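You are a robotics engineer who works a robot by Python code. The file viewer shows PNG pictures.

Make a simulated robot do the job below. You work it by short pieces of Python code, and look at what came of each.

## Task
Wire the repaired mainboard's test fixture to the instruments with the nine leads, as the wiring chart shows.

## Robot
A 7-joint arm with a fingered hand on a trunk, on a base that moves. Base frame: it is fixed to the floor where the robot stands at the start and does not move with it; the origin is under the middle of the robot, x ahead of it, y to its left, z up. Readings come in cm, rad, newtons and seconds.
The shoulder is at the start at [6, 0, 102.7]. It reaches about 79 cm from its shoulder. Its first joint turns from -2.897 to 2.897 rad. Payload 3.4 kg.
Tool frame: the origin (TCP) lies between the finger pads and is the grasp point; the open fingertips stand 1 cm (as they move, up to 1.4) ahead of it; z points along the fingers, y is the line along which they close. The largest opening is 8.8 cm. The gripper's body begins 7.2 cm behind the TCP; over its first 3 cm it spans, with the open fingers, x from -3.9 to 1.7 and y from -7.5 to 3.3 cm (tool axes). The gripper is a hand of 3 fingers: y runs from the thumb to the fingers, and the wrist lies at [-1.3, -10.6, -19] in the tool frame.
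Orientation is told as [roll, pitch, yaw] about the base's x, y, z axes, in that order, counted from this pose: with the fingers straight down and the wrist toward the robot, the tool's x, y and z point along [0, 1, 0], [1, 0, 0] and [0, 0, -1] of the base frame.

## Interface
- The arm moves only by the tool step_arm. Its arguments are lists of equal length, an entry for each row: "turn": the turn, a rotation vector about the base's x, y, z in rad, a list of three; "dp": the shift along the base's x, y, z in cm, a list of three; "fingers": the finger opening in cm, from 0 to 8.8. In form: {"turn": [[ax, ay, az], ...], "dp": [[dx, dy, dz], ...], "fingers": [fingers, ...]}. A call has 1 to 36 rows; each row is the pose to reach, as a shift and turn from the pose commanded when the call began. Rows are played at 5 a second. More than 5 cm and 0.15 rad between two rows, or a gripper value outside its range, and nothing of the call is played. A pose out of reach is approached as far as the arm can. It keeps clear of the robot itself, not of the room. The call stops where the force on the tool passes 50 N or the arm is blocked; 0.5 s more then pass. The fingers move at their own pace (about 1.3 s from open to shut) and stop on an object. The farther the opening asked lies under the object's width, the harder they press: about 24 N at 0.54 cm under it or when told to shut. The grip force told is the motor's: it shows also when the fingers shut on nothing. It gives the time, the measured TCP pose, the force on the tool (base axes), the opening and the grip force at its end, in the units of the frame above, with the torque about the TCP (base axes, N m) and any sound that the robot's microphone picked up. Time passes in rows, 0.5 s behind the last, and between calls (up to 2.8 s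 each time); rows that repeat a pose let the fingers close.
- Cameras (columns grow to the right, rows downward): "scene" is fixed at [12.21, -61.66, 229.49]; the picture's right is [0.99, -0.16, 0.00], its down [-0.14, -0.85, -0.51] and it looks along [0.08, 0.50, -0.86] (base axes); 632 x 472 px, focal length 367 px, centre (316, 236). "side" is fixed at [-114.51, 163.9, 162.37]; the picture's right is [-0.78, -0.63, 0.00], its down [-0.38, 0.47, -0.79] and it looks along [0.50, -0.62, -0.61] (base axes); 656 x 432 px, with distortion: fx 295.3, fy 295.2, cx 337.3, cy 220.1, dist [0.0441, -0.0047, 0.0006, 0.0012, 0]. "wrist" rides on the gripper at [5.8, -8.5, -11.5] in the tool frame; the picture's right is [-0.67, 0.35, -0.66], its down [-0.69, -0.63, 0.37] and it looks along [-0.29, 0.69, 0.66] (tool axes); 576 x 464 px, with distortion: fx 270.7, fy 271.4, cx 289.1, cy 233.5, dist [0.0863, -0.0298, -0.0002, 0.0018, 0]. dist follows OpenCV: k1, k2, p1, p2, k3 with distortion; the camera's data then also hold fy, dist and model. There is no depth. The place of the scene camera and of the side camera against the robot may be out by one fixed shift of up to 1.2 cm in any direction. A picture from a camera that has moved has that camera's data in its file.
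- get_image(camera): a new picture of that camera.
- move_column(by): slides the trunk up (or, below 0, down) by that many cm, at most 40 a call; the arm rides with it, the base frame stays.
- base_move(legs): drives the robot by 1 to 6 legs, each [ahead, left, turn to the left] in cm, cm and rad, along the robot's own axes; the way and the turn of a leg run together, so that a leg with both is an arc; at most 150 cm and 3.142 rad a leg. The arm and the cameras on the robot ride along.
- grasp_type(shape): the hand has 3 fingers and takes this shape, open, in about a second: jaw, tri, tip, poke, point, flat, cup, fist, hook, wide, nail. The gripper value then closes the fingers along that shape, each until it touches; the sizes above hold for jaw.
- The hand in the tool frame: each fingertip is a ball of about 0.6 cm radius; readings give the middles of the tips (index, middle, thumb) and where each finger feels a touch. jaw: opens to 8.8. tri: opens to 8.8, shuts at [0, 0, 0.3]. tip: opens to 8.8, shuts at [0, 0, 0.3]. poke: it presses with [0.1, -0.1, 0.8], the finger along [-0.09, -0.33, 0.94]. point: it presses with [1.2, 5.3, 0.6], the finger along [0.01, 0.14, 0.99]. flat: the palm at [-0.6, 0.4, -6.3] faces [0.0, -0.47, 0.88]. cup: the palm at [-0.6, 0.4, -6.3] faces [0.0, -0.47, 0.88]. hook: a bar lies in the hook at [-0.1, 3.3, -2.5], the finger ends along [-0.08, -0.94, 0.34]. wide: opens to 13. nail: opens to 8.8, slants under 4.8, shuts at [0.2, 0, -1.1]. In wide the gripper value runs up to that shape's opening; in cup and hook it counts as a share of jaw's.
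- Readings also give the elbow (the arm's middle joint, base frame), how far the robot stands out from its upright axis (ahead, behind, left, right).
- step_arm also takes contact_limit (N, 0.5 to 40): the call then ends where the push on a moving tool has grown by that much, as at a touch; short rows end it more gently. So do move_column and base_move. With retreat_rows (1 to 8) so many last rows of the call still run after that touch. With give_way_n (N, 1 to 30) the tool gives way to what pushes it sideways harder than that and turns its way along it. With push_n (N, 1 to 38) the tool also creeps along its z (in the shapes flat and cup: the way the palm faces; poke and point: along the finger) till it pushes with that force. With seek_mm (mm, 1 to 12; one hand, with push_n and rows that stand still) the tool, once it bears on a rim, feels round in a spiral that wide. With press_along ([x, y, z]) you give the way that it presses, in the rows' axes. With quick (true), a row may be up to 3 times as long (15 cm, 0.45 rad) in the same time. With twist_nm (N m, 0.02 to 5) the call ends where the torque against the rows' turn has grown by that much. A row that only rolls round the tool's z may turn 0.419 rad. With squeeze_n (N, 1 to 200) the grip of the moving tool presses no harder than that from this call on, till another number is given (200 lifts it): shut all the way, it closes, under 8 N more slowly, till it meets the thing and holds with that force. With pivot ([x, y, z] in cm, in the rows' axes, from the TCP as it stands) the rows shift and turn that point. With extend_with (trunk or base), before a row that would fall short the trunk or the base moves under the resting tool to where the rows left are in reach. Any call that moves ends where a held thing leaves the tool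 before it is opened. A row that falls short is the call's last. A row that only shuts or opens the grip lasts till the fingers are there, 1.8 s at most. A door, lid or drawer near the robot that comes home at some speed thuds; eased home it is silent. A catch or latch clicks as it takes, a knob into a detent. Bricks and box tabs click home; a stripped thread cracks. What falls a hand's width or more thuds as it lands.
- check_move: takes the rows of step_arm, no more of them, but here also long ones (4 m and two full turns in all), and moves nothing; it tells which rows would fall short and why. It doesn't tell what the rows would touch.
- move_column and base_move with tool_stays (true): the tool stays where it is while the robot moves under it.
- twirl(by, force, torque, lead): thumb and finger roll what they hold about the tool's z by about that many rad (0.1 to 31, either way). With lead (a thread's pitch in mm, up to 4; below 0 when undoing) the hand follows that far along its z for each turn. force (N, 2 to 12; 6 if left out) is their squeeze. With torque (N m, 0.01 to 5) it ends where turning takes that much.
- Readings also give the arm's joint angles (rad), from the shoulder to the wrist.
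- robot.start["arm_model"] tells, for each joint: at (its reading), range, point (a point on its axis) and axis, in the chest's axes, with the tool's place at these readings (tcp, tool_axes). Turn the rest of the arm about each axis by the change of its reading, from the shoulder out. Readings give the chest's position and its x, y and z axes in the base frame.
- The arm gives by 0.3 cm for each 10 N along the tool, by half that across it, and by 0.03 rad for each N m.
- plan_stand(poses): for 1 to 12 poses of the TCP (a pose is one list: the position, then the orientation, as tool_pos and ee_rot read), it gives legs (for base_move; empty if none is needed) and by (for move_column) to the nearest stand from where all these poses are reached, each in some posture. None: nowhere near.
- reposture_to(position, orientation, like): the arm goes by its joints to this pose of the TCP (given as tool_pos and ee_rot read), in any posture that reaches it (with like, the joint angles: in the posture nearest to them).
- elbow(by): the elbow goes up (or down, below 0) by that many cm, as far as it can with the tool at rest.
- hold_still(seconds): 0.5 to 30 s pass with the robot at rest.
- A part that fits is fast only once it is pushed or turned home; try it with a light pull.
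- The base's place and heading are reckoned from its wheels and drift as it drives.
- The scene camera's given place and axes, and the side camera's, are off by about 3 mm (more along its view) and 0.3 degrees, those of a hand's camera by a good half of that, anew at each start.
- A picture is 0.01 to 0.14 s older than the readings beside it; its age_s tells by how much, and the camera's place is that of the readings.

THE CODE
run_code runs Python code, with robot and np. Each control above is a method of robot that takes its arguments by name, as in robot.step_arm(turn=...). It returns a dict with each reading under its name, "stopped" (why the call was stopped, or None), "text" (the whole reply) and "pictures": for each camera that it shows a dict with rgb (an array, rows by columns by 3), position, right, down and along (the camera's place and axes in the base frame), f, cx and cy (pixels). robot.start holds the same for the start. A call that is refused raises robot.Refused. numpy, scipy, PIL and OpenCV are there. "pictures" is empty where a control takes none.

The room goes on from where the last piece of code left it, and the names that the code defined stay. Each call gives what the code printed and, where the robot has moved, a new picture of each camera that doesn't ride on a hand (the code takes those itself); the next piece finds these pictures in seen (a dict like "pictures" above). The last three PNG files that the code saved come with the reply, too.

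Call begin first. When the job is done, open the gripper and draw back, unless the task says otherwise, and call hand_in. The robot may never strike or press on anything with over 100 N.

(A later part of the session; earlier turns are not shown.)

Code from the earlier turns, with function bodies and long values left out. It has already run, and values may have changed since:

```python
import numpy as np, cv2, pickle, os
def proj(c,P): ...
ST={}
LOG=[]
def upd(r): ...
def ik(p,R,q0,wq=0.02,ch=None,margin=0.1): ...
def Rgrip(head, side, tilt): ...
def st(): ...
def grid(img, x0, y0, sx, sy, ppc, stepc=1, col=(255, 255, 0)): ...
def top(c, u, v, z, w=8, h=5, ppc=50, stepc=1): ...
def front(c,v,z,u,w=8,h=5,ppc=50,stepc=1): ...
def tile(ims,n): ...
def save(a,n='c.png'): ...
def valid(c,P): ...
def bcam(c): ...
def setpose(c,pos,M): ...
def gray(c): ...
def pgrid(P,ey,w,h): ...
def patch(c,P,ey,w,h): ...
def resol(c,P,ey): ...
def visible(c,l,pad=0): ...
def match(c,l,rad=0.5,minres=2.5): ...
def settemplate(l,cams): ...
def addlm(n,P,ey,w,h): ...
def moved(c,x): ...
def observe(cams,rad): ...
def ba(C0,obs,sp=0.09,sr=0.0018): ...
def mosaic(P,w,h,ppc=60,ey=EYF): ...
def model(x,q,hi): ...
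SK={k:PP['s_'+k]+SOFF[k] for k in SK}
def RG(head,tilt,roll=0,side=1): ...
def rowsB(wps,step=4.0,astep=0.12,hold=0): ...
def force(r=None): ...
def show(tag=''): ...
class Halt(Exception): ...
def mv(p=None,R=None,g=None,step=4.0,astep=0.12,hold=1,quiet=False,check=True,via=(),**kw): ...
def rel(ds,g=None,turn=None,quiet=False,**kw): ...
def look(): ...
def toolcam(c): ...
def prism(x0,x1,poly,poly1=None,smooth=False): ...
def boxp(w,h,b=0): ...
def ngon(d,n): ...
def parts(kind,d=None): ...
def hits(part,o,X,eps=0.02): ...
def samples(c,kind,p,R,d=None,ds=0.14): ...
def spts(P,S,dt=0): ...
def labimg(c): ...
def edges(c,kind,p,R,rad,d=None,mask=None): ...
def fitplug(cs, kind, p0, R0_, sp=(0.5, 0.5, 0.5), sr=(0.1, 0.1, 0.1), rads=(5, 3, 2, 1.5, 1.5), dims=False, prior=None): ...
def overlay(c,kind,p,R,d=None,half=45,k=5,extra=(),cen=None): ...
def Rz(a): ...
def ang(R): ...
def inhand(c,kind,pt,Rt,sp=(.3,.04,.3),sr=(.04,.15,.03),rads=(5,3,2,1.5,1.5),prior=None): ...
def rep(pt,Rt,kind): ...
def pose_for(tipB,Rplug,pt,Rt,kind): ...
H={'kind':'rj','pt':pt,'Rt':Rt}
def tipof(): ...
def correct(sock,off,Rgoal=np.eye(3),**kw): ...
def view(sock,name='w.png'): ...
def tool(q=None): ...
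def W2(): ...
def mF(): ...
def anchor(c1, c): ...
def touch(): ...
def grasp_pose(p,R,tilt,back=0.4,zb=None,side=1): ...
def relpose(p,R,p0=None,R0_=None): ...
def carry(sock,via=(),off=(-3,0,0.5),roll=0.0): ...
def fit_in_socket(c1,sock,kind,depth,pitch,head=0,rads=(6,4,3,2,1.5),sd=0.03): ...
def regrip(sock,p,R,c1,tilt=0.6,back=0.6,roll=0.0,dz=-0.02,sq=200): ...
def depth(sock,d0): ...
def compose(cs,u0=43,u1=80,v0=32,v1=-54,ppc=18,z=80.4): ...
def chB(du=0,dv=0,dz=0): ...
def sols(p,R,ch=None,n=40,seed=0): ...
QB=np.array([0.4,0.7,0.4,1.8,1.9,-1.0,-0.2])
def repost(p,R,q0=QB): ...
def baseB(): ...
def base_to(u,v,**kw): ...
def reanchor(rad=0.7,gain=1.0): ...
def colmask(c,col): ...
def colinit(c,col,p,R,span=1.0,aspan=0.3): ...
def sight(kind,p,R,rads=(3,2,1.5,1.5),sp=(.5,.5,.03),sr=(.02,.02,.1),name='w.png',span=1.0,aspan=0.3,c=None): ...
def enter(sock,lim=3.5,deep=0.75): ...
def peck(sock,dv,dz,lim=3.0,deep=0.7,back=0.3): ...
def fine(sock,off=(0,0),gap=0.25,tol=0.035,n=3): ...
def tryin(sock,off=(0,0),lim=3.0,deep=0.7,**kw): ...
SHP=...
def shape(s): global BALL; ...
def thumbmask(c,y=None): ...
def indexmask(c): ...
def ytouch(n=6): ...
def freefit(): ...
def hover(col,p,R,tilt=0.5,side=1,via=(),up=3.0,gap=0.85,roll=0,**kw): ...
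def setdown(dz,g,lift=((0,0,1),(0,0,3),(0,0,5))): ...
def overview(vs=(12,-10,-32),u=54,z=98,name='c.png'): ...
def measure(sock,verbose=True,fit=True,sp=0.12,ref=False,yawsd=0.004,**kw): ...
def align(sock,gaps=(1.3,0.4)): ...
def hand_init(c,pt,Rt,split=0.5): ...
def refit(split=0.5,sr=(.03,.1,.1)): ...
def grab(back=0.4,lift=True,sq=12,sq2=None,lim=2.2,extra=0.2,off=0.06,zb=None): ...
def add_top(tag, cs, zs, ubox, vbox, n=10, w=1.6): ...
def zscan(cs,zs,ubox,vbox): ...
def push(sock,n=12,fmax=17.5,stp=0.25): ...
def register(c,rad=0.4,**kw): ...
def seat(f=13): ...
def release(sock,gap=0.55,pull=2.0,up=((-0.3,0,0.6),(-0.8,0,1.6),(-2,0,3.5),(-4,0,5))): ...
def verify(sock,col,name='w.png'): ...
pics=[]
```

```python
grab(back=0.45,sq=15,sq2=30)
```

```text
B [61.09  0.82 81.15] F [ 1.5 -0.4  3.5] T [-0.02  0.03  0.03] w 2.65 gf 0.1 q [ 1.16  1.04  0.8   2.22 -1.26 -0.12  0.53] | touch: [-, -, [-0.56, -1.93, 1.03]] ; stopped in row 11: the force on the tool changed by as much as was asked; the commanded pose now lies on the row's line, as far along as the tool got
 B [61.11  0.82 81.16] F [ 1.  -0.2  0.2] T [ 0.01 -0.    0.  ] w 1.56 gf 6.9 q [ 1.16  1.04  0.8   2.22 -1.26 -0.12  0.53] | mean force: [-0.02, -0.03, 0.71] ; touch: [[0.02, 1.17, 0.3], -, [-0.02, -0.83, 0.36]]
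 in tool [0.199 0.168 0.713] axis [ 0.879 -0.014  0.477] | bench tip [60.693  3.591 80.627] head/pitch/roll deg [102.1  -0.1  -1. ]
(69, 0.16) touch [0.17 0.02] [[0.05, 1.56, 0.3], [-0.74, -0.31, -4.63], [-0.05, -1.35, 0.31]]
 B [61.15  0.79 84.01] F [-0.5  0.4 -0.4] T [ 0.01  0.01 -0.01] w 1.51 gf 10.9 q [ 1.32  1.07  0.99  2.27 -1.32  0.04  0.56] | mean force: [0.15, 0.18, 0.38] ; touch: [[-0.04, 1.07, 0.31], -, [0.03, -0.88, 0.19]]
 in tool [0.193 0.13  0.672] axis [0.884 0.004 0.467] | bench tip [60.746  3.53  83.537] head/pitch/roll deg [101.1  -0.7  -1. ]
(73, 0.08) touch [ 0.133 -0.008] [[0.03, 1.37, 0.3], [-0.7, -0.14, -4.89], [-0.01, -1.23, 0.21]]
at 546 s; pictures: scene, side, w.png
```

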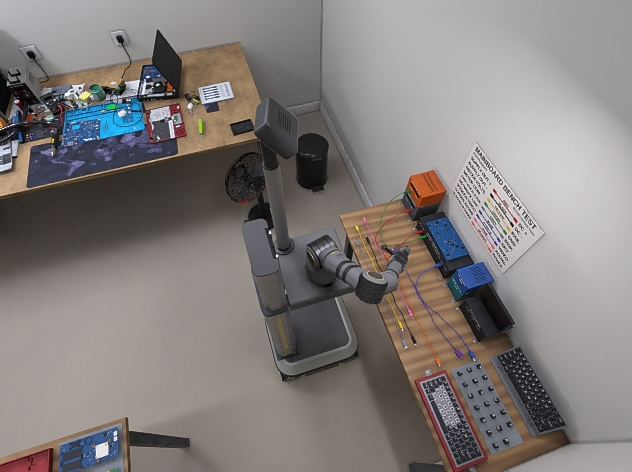

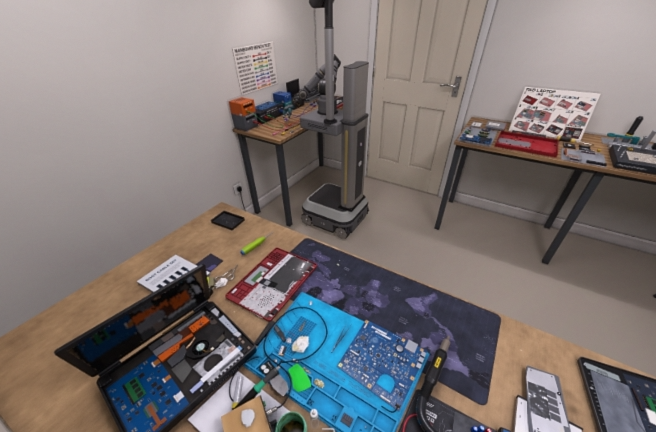

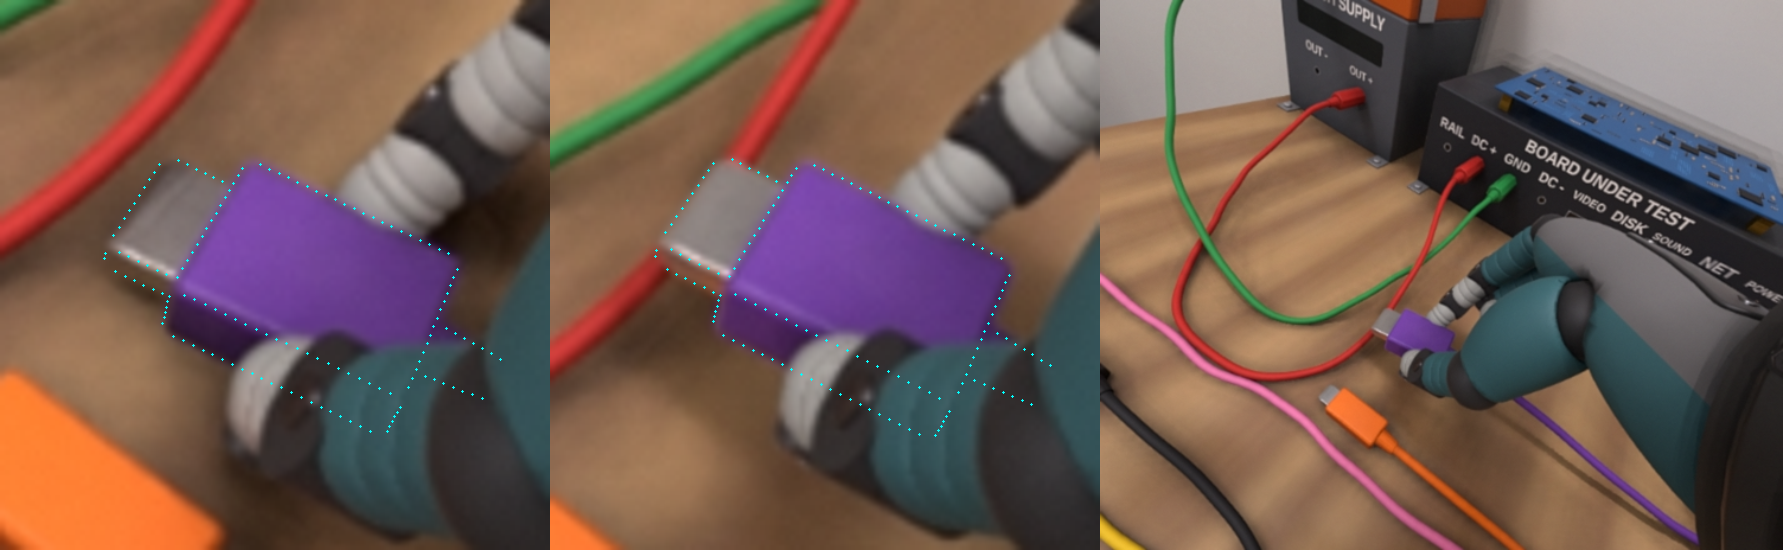

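```python
carry('VIDEO',via=[([65,-1,85],RG(0.9,0.5))])
refit(0.5)
align('VIDEO')
show()
```

```text
B [71.48 -1.77 85.56] F [ 0.7 -0.6 -0.9] T [-0.   -0.02  0.01] w 1.51 gf 10.8 q [ 0.07  0.77  0.4   1.92  1.61 -0.97  0.04] | mean force: [-0.11, -0.21, 0.03] ; touch: [[0.03, 1.15, 0.27], -, [0.0, -0.91, 0.22]]
 in tool [0.21  0.137 0.703] axis [ 0.899 -0.022  0.437] | bench tip [74.271 -1.829 85.108] head/pitch/roll deg [ 1.6 -2.   0.4]
(73, 0.12) touch [ 0.128 -0.   ] [[0.03, 1.37, 0.3], [-0.7, -0.14, -4.89], [-0.01, -1.23, 0.21]]
 tip [-3.06  0.14  0.59] hpr [ 1.7 -2.2  0.5] (73, 0.12) lm 22 d [-0.02  0.03 -0.11] pt [0.22 0.12 0.68] ax [ 0.901 -0.023  0.434] w 1.51 gf 10.8
 tip [-1.34  0.01 -0.01] hpr [-0.2 -0.2  0. ] (69, 0.13) lm 18 d [ 0.15 -0.03 -0.1 ] pt [0.23 0.11 0.66] ax [ 0.903 -0.023  0.43 ] w 1.51 gf 11.0
 tip [-0.32 -0.04  0.1 ] hpr [-0.2 -0.4  0.2] (66, 0.13) lm 15 d [ 0.05 -0.06 -0.03] pt [0.22 0.11 0.67] ax [ 0.904 -0.023  0.427] w 1.51 gf 10.7
 B [74.17 -1.78 85.07] F [0.6 0.6 0.1] T [-0.02  0.04  0.02] w 1.51 gf 10.7 q [ 0.07  0.86  0.4   1.74  1.7  -1.02 -0.1 ] | mean force: [0.38, 0.04, 0.03] ; touch: [[-0.07, 1.18, 0.3], -, [-0.02, -0.92, 0.2]]
at 554 s; pictures: scene, side, w.png
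```

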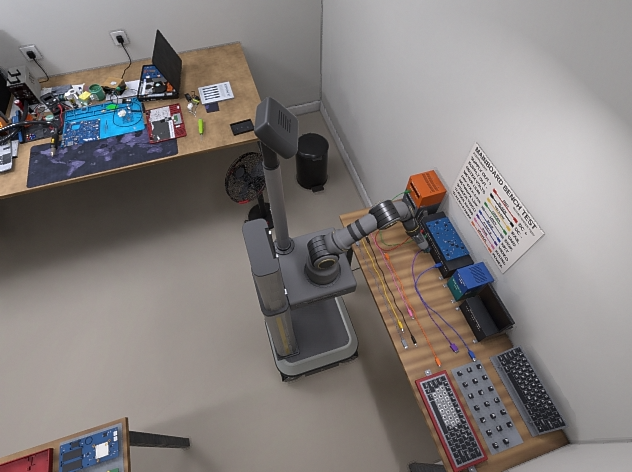

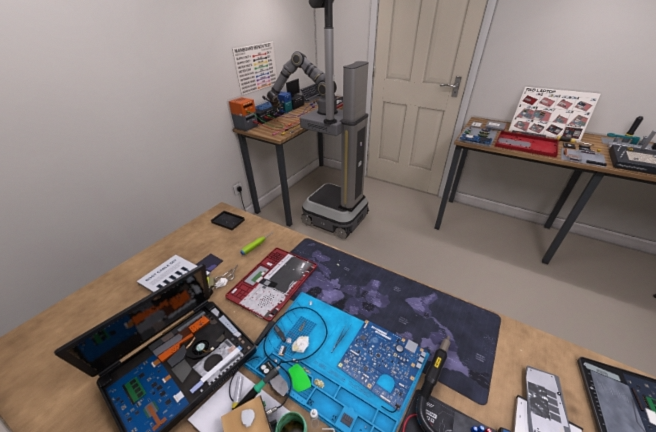

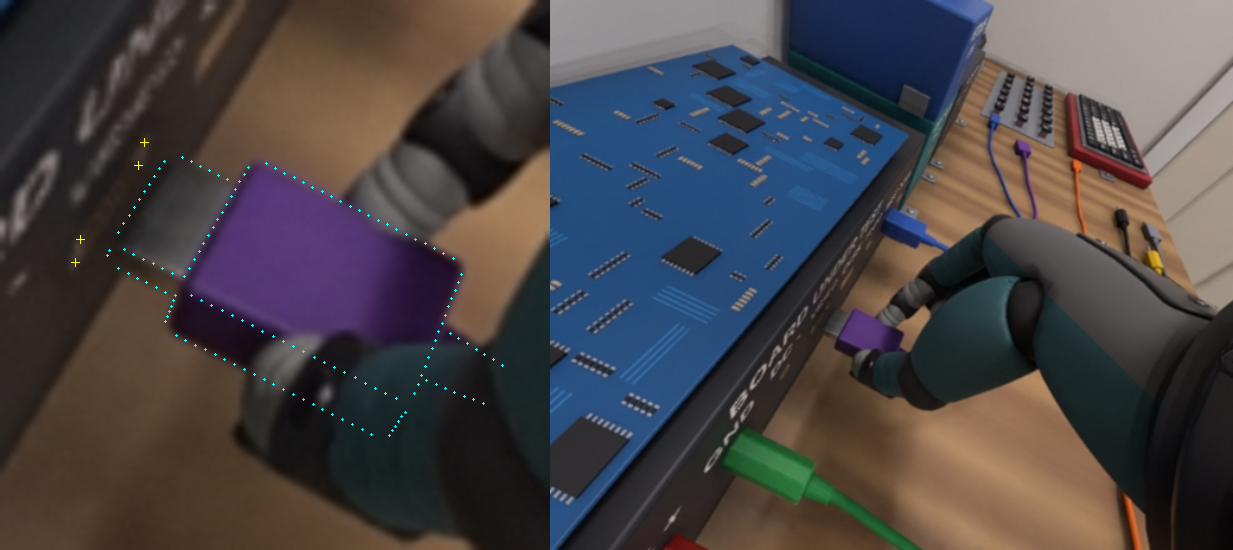

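```python
d=tryin('VIDEO',lim=3.5,deep=0.6); print(d, mF().round(1)); view('VIDEO')
```

```text
tip [-0.32 -0.04  0.11] hpr [-0.2 -0.7  0.3] (67, 0.14) lm 15 d [ 0.05 -0.06 -0.03] pt [0.22 0.11 0.67] ax [ 0.905 -0.023  0.424] w 1.51 gf 10.7
 tip [-0.16 -0.02  0.14] hpr [-0.3 -4.   0.4] (80, 0.32) lm 16 d [-0.04  0.05 -0.07] pt [0.31 0.11 0.66] ax [ 0.928 -0.022  0.371] w 1.55 gf 11.5
 tip [-0.28  0.04 -0.  ] hpr [-0.4 -4.7  0.5] (84, 0.26) lm 19 d [-0.08 -0.09 -0.09] pt [0.31 0.11 0.68] ax [ 0.933 -0.021  0.359] w 1.48 gf 10.5
 tip [-0.32  0.02 -0.1 ] hpr [-0.3 -2.5  0.5] (77, 0.2) lm 18 d [-0.06 -0.07 -0.09] pt [0.25 0.1  0.67] ax [ 0.919 -0.021  0.395] w 1.47 gf 11.2
 B [74.74 -1.96 84.93] F [-2.4 -1.   0.7] T [-0.01  0.    0.  ] w 1.44 gf 19.2 q [ 0.06  0.88  0.4   1.71  1.7  -1.02 -0.12] | touch: [[0.15, 1.22, 0.29], -, [0.01, -0.82, 0.14]] ; stopped in row 8: the force on the tool changed by as much as was asked; the commanded pose now lies on the row's line, as far along as the tool got
 tip [ 0.28 -0.06 -0.02] hpr [-0.4 -2.5  0.5] None lm 15 d [ 0.05  0.1  -0.11] pt [0.25 0.1  0.67] ax [ 0.919 -0.021  0.395] w 1.44 gf 19.2
0.2797316475985383 [-2.4 -1.   0.7]
at 559 s; pictures: scene, side, w.png
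```

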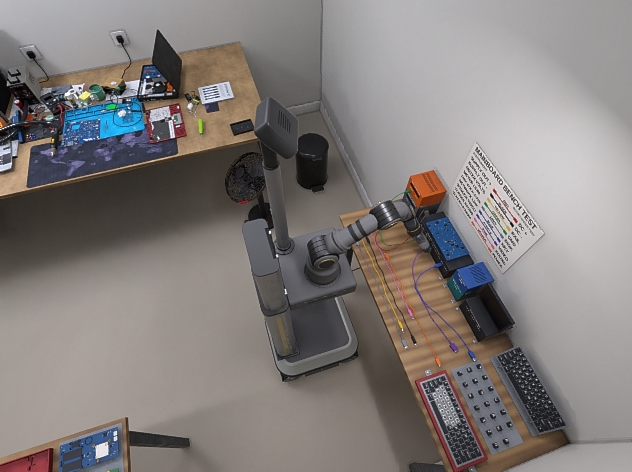

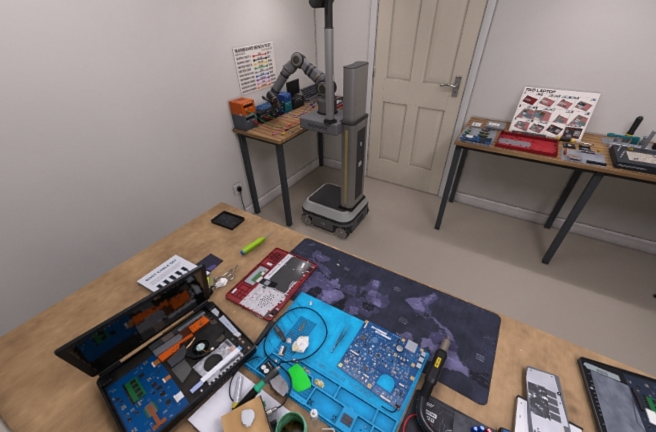

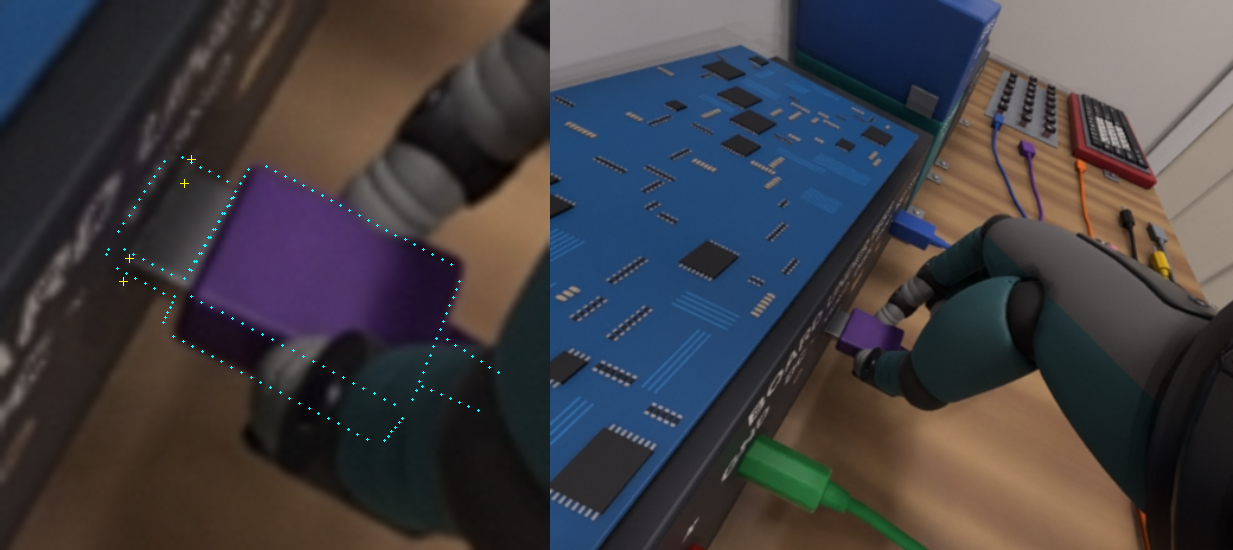

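```python
measure('VIDEO',sp=0.12,sr=(.01,.05,.02))
c1=H['c']
def zoomS(c1,sock,half=28,k=12,gam=0.55):
    uv=proj(c1,SK[sock]+[-0.6,0,0]); x,y=np.round(uv).astype(int)
    im=c1['rgb'][y-half:y+half,x-half:x+half].astype(np.float32)/255
    im=cv2.resize(im,None,fx=k,fy=k,interpolation=cv2.INTER_CUBIC).clip(0,1)**gam
    lo,hi=np.percentile(im,[0.5,99.5]); return ((im-lo)/(hi-lo)*255).clip(0,255).astype(np.uint8)
view('VIDEO'); save(zoomS(c1,'VIDEO'),'z.png')
```

```text
tip [ 0.18 -0.06 -0.1 ] hpr [-0.3  1.1  0.5] (62, 0.36) lm 15 d [ 0.05  0.1  -0.11] pt [0.19 0.11 0.57] ax [ 0.892 -0.022  0.452] w 1.44 gf 19.2
at 559 s; pictures: w.png, z.png
```

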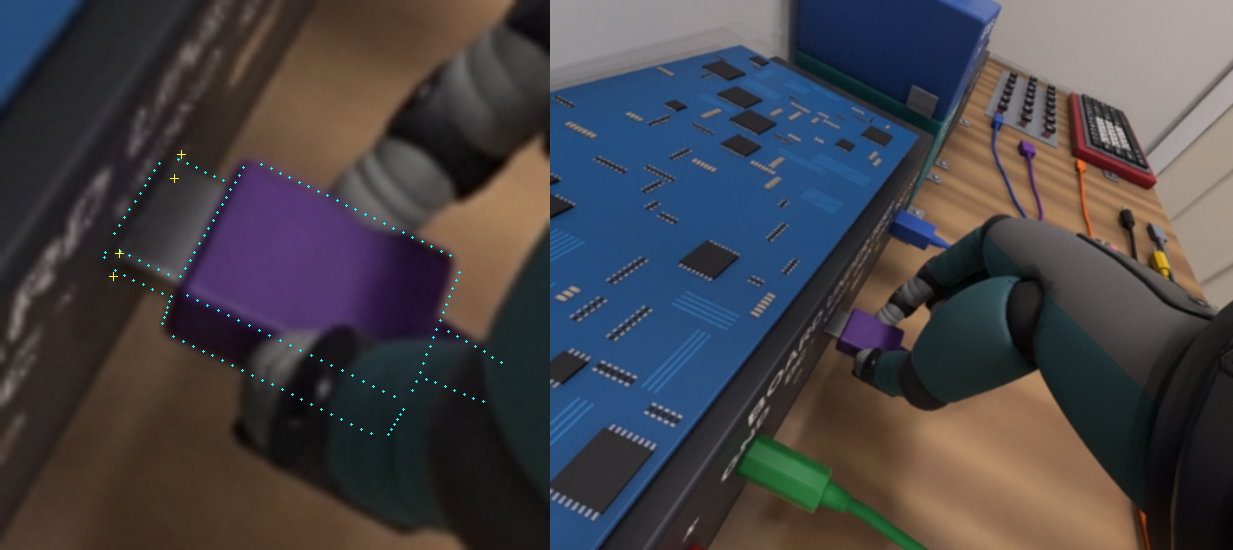

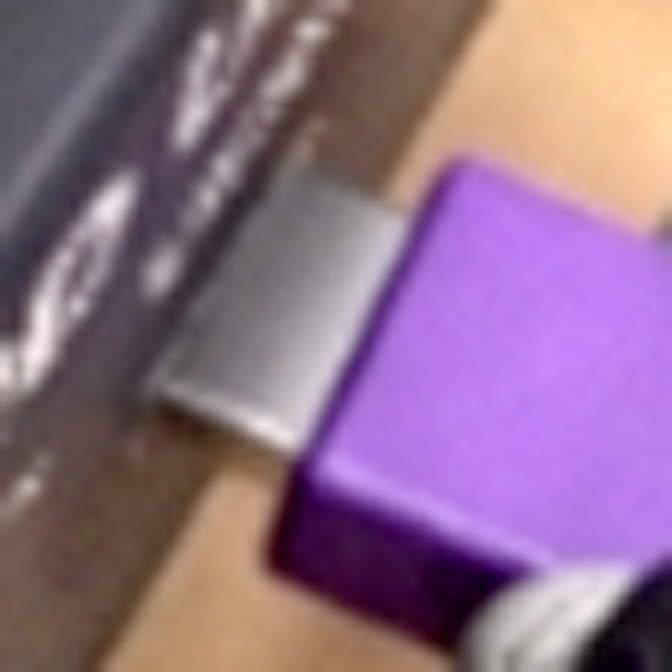

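```python
rel([[0,0,0]]*2,g=0.0,squeeze_n=200,quiet=True)
push('VIDEO',n=3,stp=0.18,fmax=9)
save(zoomS(H['c'],'VIDEO'),'z.png')
```

```text
F [-4.  -0.2  0.5] [[0.01, 1.1, 0.31], None, [0.0, -0.82, 0.12]] []  tip [ 0.23  0.01 -0.02] hpr [ 0.2 -0.6  0.5] (69, 0.25) lm 16 d [ 0.08 -0.05 -0.02] pt [0.19 0.11 0.58] ax [ 0.906 -0.022  0.423] w 1.35 gf 23.7
 F [-7.3 -0.8  0.6] [[0.02, 1.05, 0.38], None, [0.01, -0.9, 0.28]] []  tip [0.25 0.03 0.05] hpr [ 0.1 -1.2  0.6] (68, 0.27) lm 14 d [ 0.12 -0.01 -0.03] pt [0.16 0.11 0.56] ax [ 0.912 -0.022  0.411] w 1.35 gf 24.5
 F [-8.1 -0.5  0.5] [[0.05, 1.12, 0.34], None, [0.02, -0.83, 0.17]] []  tip [0.37 0.03 0.07] hpr [ 0.1 -1.3  0.6] (66, 0.25) lm 13 d [-0.1  -0.12 -0.08] pt [0.15 0.11 0.56] ax [ 0.912 -0.022  0.41 ] w 1.35 gf 24.2
at 563 s; pictures: scene, side, w.png, z.png
```

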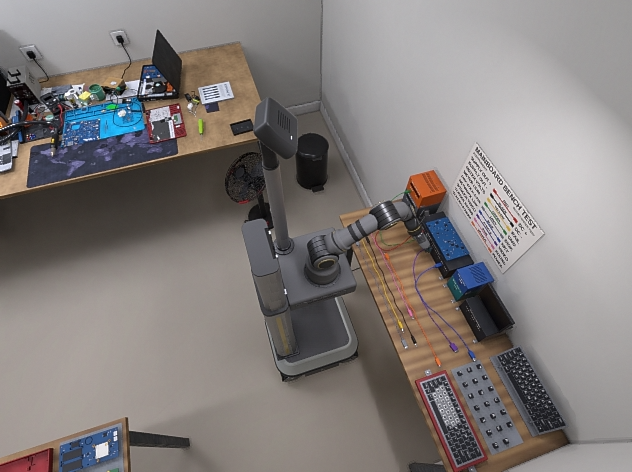

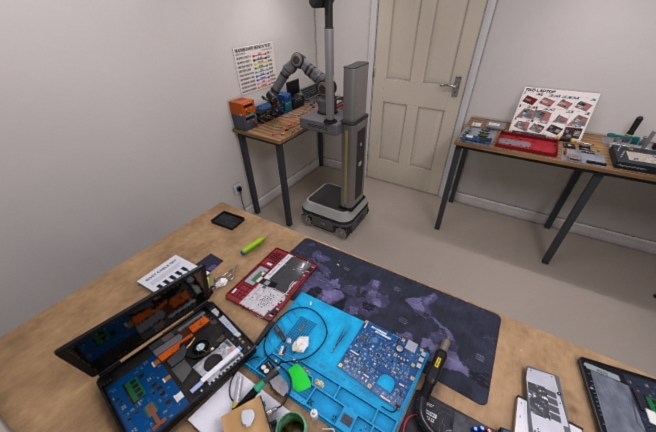

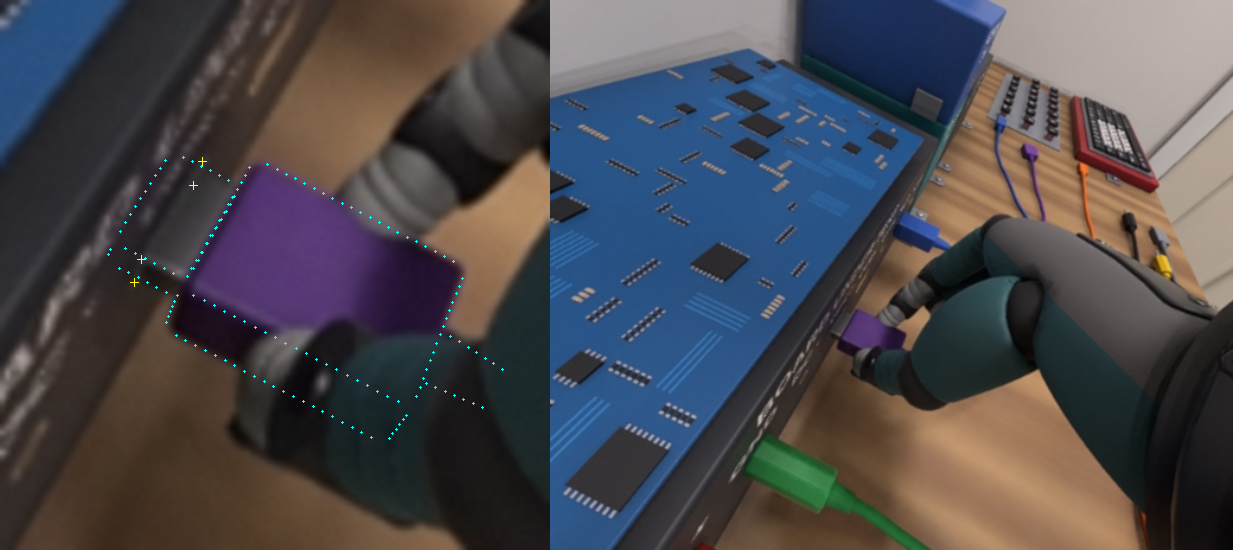

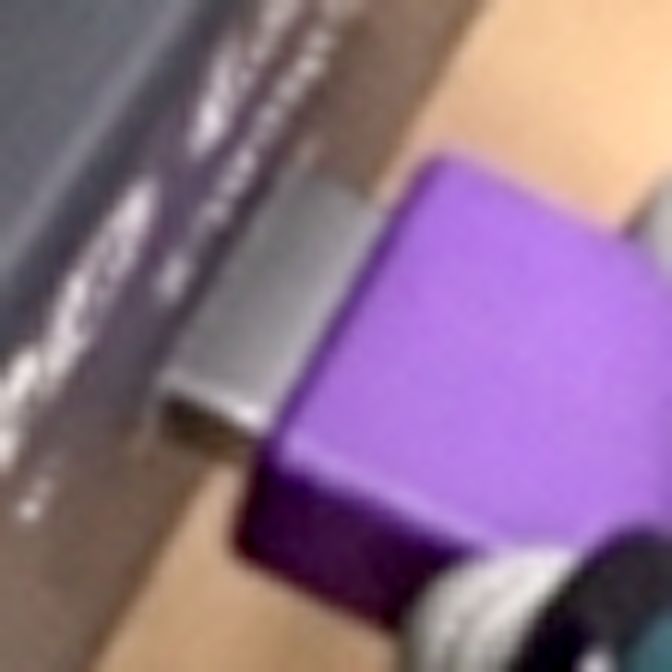

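```python
s=push('VIDEO',n=7,stp=0.2)
save(zoomS(H['c'],'VIDEO'),'z.png')
```

```text
F [-10.3  -1.    0.9] [[-0.01, 1.09, 0.32], None, [-0.15, -0.74, 0.22]] []  tip [ 0.45 -0.03 -0.03] hpr [0.1 0.1 0.6] (65, 0.26) lm 13 d [-0.02  0.08 -0.12] pt [0.06 0.12 0.53] ax [ 0.902 -0.023  0.432] w 1.35 gf 24.5
 F [-10.8  -0.7   1.5] [[0.02, 1.12, 0.32], None, [0.05, -0.91, 0.25]] ['heard: snap']  tip [0.75 0.02 0.04] hpr [ 0.1 -1.4  0.7] (67, 0.29) lm 10 d [-0.03 -0.03  0.02] pt [0.12 0.12 0.55] ax [ 0.913 -0.022  0.408] w 1.35 gf 24.7
 F [-9.  -1.   0.9] [[0.11, 1.09, 0.38], None, [0.03, -0.83, 0.24]] []  tip [0.78 0.07 0.1 ] hpr [ 0.1 -1.3  0.7] (58, 0.16) lm 8 d [-0.1  -0.02 -0.14] pt [0.07 0.13 0.54] ax [ 0.913 -0.022  0.408] w 1.35 gf 23.8
at 566 s; pictures: scene, side, w.png, z.png
```

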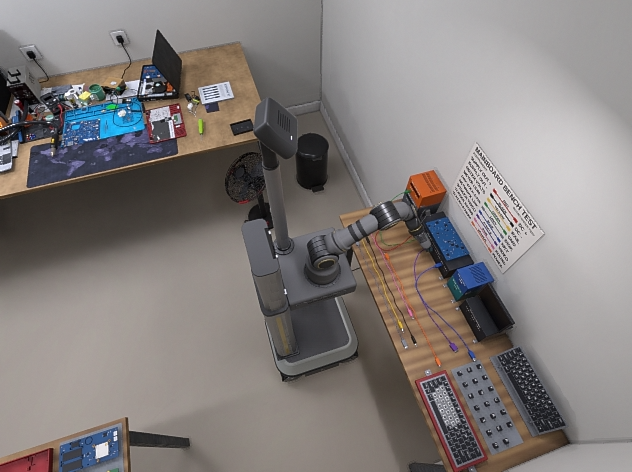

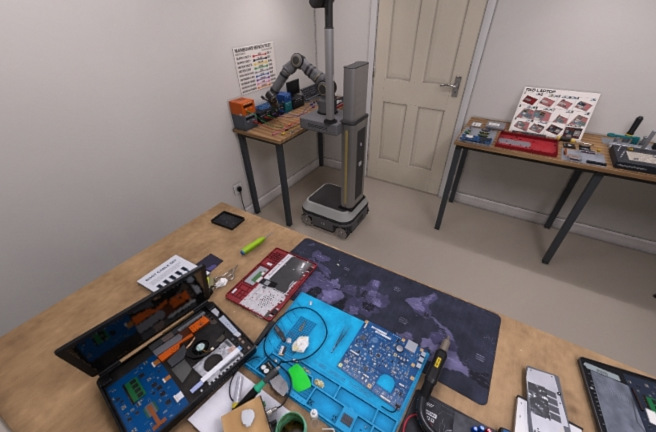

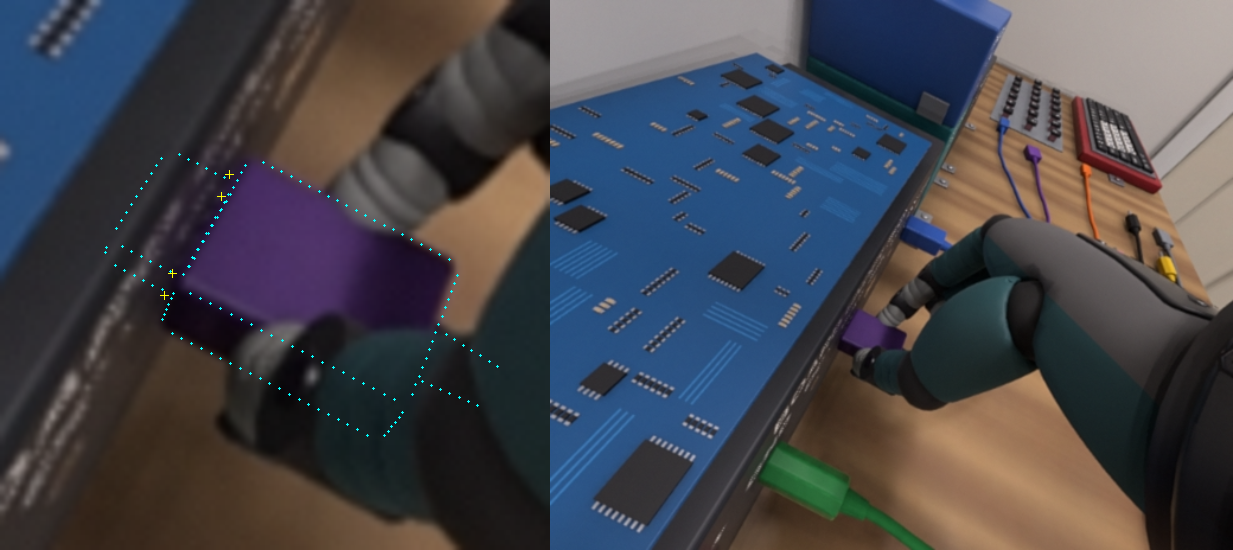

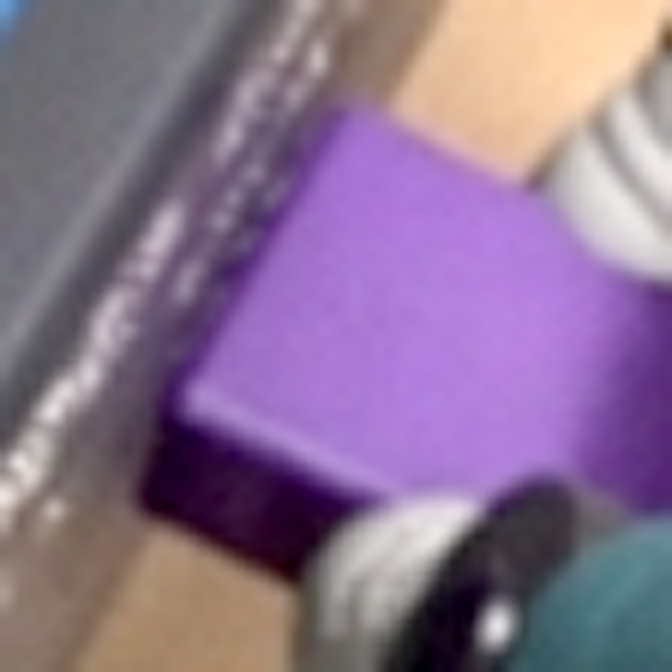

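```python
seat(); release('VIDEO'); verify('VIDEO','purple','v.png')
hover('orange',[58.1,1.8],np.radians(90),tilt=0.55,via=[([66,-1,90],RG(0.6,0.5))],gap=0.6)
```

```text
seat [-11.1  -0.7   0.5]
 seat [-12.5  -0.3   1.4]
 seat [-15.4  -0.7   0.5]
 pull test [ 2.7  0.6 -0. ] None
 B [75.34 -1.87 84.89] F [0.  0.8 0. ] T [-0.01  0.04 -0.02] w 2.48 gf 0.0 q [ 0.06  0.9   0.4   1.68  1.7  -1.02 -0.13] | mean force: [-0.16, 0.42, 0.0]
 B [71.31 -1.8  89.89] F [ 0.7 -0.7  0.9] T [0.   0.02 0.01] w 2.48 gf 0.1 q [ 0.1   0.66  0.45  1.91  1.77 -1.03 -0.13] | 
register n 22 d [-0.022  0.032 -0.116] mrad [1.2 0.8 0.7]
 gap to the front 0.03 (111, 0.31)
 B [58.08 -0.37 83.99] F [ 0.2 -0.   0. ] T [-0.01  0.   -0.02] w 1.83 gf 0.0 q [ 1.04  0.71  0.59  2.44 -1.06 -0.45  0.64] | mean force: [0.0, -0.33, -0.93]
 plug [57.75  1.87 80.33] hpr [90.5 -0.1 -0.4] (76, 0.24)
at 581 s; pictures: scene, side, v.png, w.png
```

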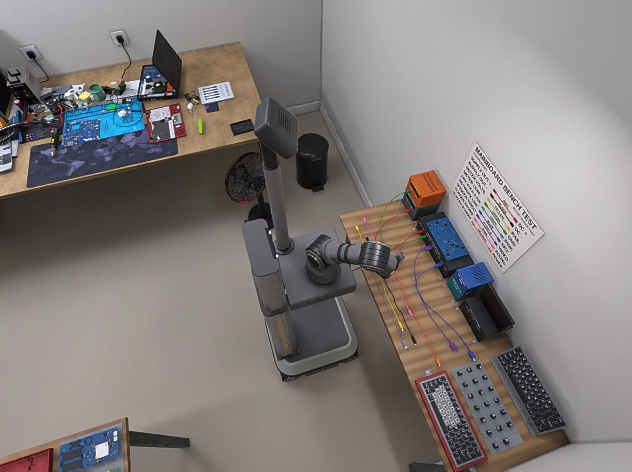

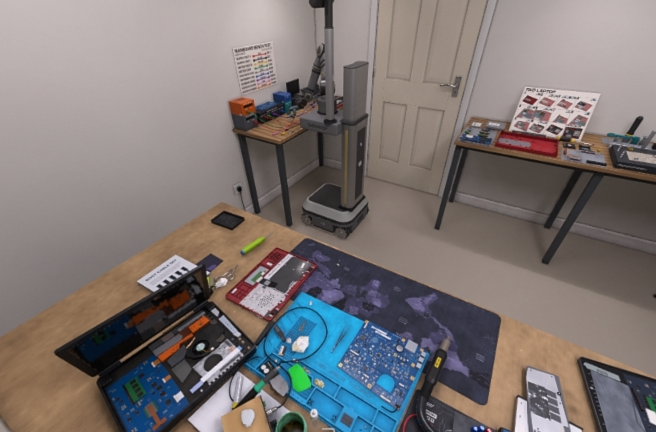

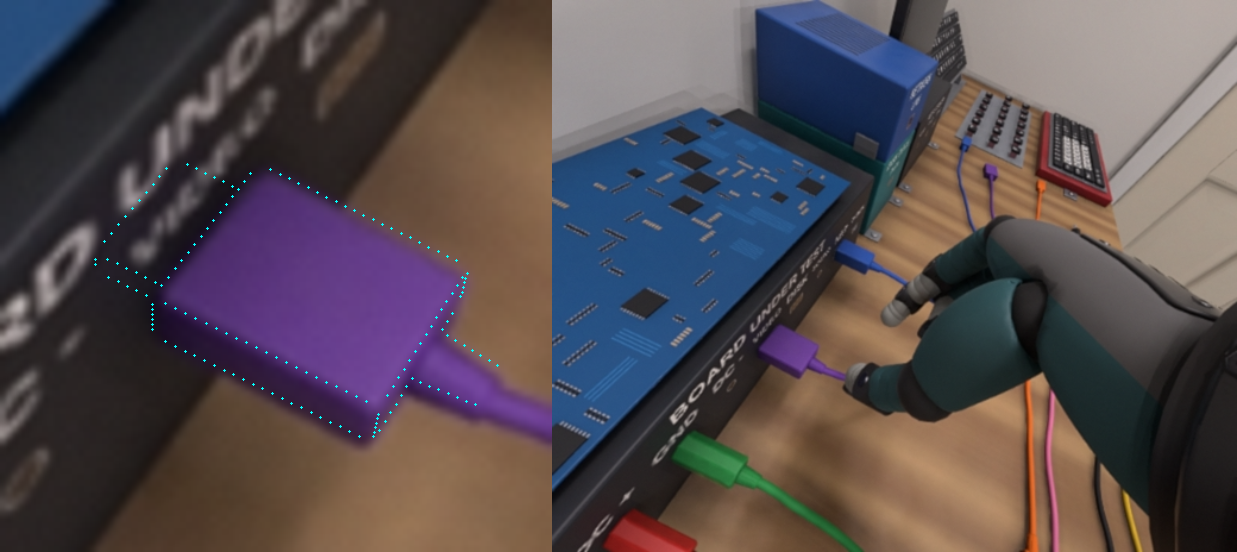

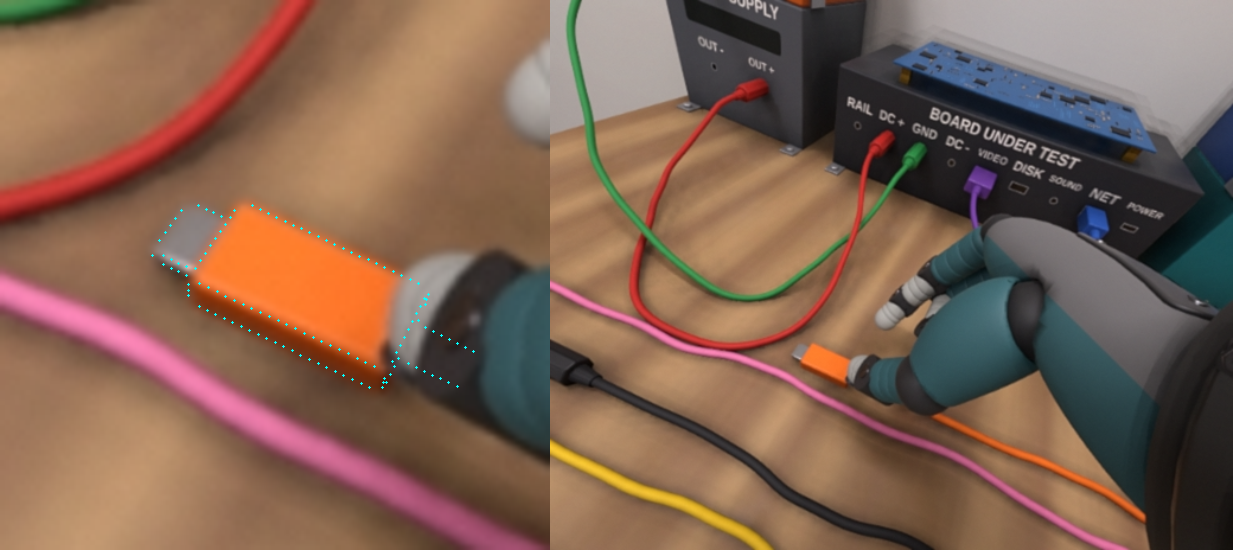

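```python
print({k:{a:b for a,b in v.items() if a!='poly'} for k,v in SHP.items()})
print(ST['r']['text'])
for l in LOG:
    t=l.get('touch')
    if t and l['gripper_force']<2 and any(x is not None for x in t):
        print(round(l['time'],1) if 'time' in l else '', l.get('shape'), l['gripper_width'], np.round(l['tool_pos'],2), t, l.get('tips') or l.get('fingertips'))
print(LOG[-1].keys())
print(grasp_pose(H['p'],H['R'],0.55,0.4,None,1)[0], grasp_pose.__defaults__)
```

```text
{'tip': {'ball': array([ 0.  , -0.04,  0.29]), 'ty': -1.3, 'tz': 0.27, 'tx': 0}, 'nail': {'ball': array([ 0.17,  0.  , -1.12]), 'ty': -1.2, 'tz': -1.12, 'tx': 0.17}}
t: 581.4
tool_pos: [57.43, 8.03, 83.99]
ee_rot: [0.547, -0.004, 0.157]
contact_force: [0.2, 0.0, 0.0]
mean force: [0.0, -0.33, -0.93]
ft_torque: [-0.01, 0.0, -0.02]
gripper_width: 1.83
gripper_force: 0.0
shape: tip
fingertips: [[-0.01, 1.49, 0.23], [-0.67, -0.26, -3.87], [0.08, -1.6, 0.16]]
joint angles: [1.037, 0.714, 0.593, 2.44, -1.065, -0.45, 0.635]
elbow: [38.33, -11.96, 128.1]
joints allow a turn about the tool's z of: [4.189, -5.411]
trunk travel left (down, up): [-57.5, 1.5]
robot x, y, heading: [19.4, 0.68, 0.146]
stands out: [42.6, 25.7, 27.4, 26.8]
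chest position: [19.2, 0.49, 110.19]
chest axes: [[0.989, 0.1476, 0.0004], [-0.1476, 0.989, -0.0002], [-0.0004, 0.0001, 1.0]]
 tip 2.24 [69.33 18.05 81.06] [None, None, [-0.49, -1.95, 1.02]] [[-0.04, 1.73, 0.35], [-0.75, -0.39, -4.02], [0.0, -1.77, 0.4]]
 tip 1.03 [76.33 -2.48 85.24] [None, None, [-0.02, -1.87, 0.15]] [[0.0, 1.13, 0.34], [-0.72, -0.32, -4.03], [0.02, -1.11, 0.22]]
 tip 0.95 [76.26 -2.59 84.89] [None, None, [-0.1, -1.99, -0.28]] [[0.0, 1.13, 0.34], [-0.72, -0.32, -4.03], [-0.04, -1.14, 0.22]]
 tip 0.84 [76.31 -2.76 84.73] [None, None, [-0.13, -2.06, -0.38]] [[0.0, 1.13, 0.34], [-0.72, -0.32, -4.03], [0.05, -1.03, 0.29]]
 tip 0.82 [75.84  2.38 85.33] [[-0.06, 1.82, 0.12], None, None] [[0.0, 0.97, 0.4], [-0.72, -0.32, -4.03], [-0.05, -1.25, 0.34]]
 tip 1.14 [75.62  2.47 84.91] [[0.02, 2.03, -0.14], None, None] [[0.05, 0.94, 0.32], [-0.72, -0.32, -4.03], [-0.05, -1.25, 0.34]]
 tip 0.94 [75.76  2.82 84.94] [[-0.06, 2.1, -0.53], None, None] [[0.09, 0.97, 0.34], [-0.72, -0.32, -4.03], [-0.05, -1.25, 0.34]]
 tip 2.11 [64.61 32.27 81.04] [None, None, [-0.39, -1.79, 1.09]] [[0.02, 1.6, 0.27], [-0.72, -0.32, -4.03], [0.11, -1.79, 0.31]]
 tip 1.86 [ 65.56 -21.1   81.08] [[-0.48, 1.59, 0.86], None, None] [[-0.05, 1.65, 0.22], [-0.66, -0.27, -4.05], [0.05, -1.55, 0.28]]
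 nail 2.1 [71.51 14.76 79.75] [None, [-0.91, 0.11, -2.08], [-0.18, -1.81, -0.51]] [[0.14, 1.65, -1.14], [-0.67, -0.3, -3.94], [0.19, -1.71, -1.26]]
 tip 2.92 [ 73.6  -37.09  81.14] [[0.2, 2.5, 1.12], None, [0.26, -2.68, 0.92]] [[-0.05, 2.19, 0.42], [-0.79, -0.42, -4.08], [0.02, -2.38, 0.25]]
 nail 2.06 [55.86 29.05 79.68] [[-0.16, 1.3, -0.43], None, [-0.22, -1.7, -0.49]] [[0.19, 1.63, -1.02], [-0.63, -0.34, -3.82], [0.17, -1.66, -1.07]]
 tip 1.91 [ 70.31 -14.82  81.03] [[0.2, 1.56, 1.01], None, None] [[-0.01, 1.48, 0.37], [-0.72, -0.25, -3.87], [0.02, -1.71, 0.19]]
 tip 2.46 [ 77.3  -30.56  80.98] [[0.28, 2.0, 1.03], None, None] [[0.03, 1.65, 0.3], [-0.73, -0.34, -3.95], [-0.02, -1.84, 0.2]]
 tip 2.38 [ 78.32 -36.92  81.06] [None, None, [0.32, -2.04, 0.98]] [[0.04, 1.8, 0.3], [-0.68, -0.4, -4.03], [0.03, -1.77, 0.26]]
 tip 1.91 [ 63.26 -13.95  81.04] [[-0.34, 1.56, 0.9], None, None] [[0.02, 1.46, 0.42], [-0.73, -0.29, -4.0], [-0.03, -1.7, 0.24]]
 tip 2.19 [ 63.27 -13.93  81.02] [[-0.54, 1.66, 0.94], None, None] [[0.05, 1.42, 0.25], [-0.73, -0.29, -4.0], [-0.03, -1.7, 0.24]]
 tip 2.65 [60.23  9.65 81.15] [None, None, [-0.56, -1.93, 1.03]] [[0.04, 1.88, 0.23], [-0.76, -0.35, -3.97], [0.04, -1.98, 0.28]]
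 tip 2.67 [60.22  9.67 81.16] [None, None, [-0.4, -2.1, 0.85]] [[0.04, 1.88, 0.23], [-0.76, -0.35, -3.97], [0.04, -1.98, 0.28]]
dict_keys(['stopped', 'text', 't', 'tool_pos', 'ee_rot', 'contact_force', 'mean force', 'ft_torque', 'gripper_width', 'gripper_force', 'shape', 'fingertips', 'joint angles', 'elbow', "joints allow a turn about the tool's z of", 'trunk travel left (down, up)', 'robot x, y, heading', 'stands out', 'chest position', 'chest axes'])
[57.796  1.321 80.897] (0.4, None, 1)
at 581 s; pictures: none, as the robot has not moved
```

```python
c=H['c']; 
im=compose([c],u0=53,u1=62,v0=8,v1=-4,ppc=70,z=80.25); save(im,'top.png')
print(H['p'])
```

```text
[57.751  1.872 80.334]
at 581 s; pictures: top.png
```

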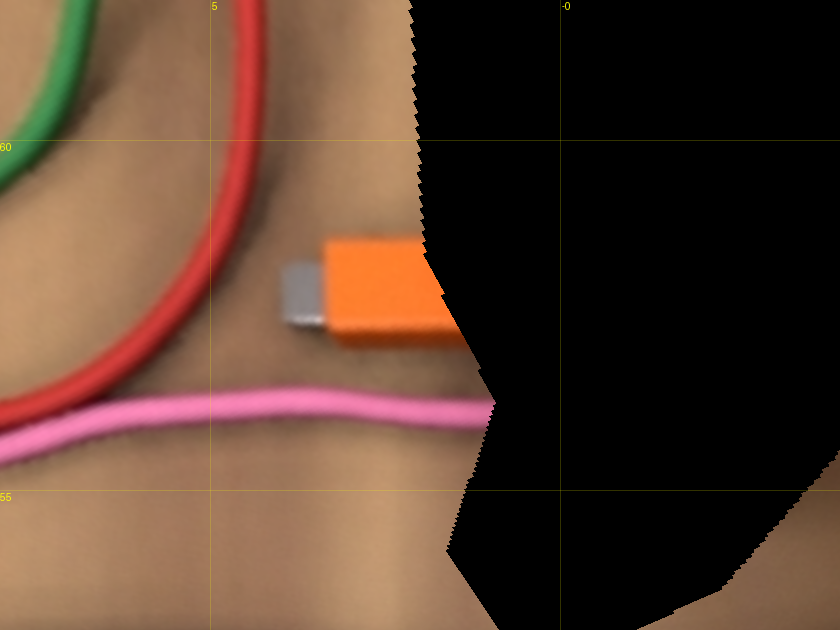

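```python
def land(off,back=0.45,lim=2.2,extra=0.2,up=0.06):
    p,R=H['p'],H['R']; H.pop('bias',None)
    pg,Rg=grasp_pose(p,R,H['tilt'],back,None,H['side'])
    d,tv=relpose(pg+np.array(off),Rg,H['c']['TP'],H['c']['TR'])
    top_=d+np.array([0,0,1.6]); n=int(max(2,np.ceil(np.linalg.norm(top_)/1.5),np.ceil(np.linalg.norm(tv)/0.08)))
    rel([top_*i/n for i in range(1,n+1)]+[top_],turn=[tv*i/n for i in range(1,n+1)]+[tv],quiet=True)
    r=rel([[0,0,-z] for z in (0.4,0.8,1.0,1.15,1.27,1.38,1.48,1.58,1.68,1.6+extra,1.6+extra)],contact_limit=lim)
    if r['stopped'] and tool()[0][2]>pg[2]+0.4: raise Halt('early touch')
    rel([[0,0,up]]*2,quiet=True); H['pg']=pg
    return pg
pg=land([0.7,-2.3,0])
rel([[-0.25,0,0],[-0.5,0,0],[-0.8,0,0],[-0.8,0,0]],contact_limit=4)
c=look(); save(np.hstack([overlay(c,'usbc',H['p'],H['R'],half=70),cv2.resize(c['rgb'],(869,700))]),'w.png'); print(pg)
```

```text
B [58.6  -1.08 81.13] F [0.6 0.  2.3] T [ 0.03 -0.02  0.03] w 1.84 gf 0.1 q [ 0.99  0.84  0.52  2.36 -1.05 -0.46  0.56] | touch: [[-0.36, 1.59, 0.89], -, -] ; stopped in row 9: the force on the tool changed by as much as was asked; the commanded pose now lies on the row's line, as far along as the tool got
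 B [57.75 -1.03 81.06] F [-0.  -0.1  0. ] T [ 0.   -0.04 -0.03] w 1.86 gf 0.0 q [ 1.    0.83  0.51  2.39 -1.05 -0.48  0.55] | 
[57.796  1.271 80.897]
at 587 s; pictures: scene, side, w.png
```

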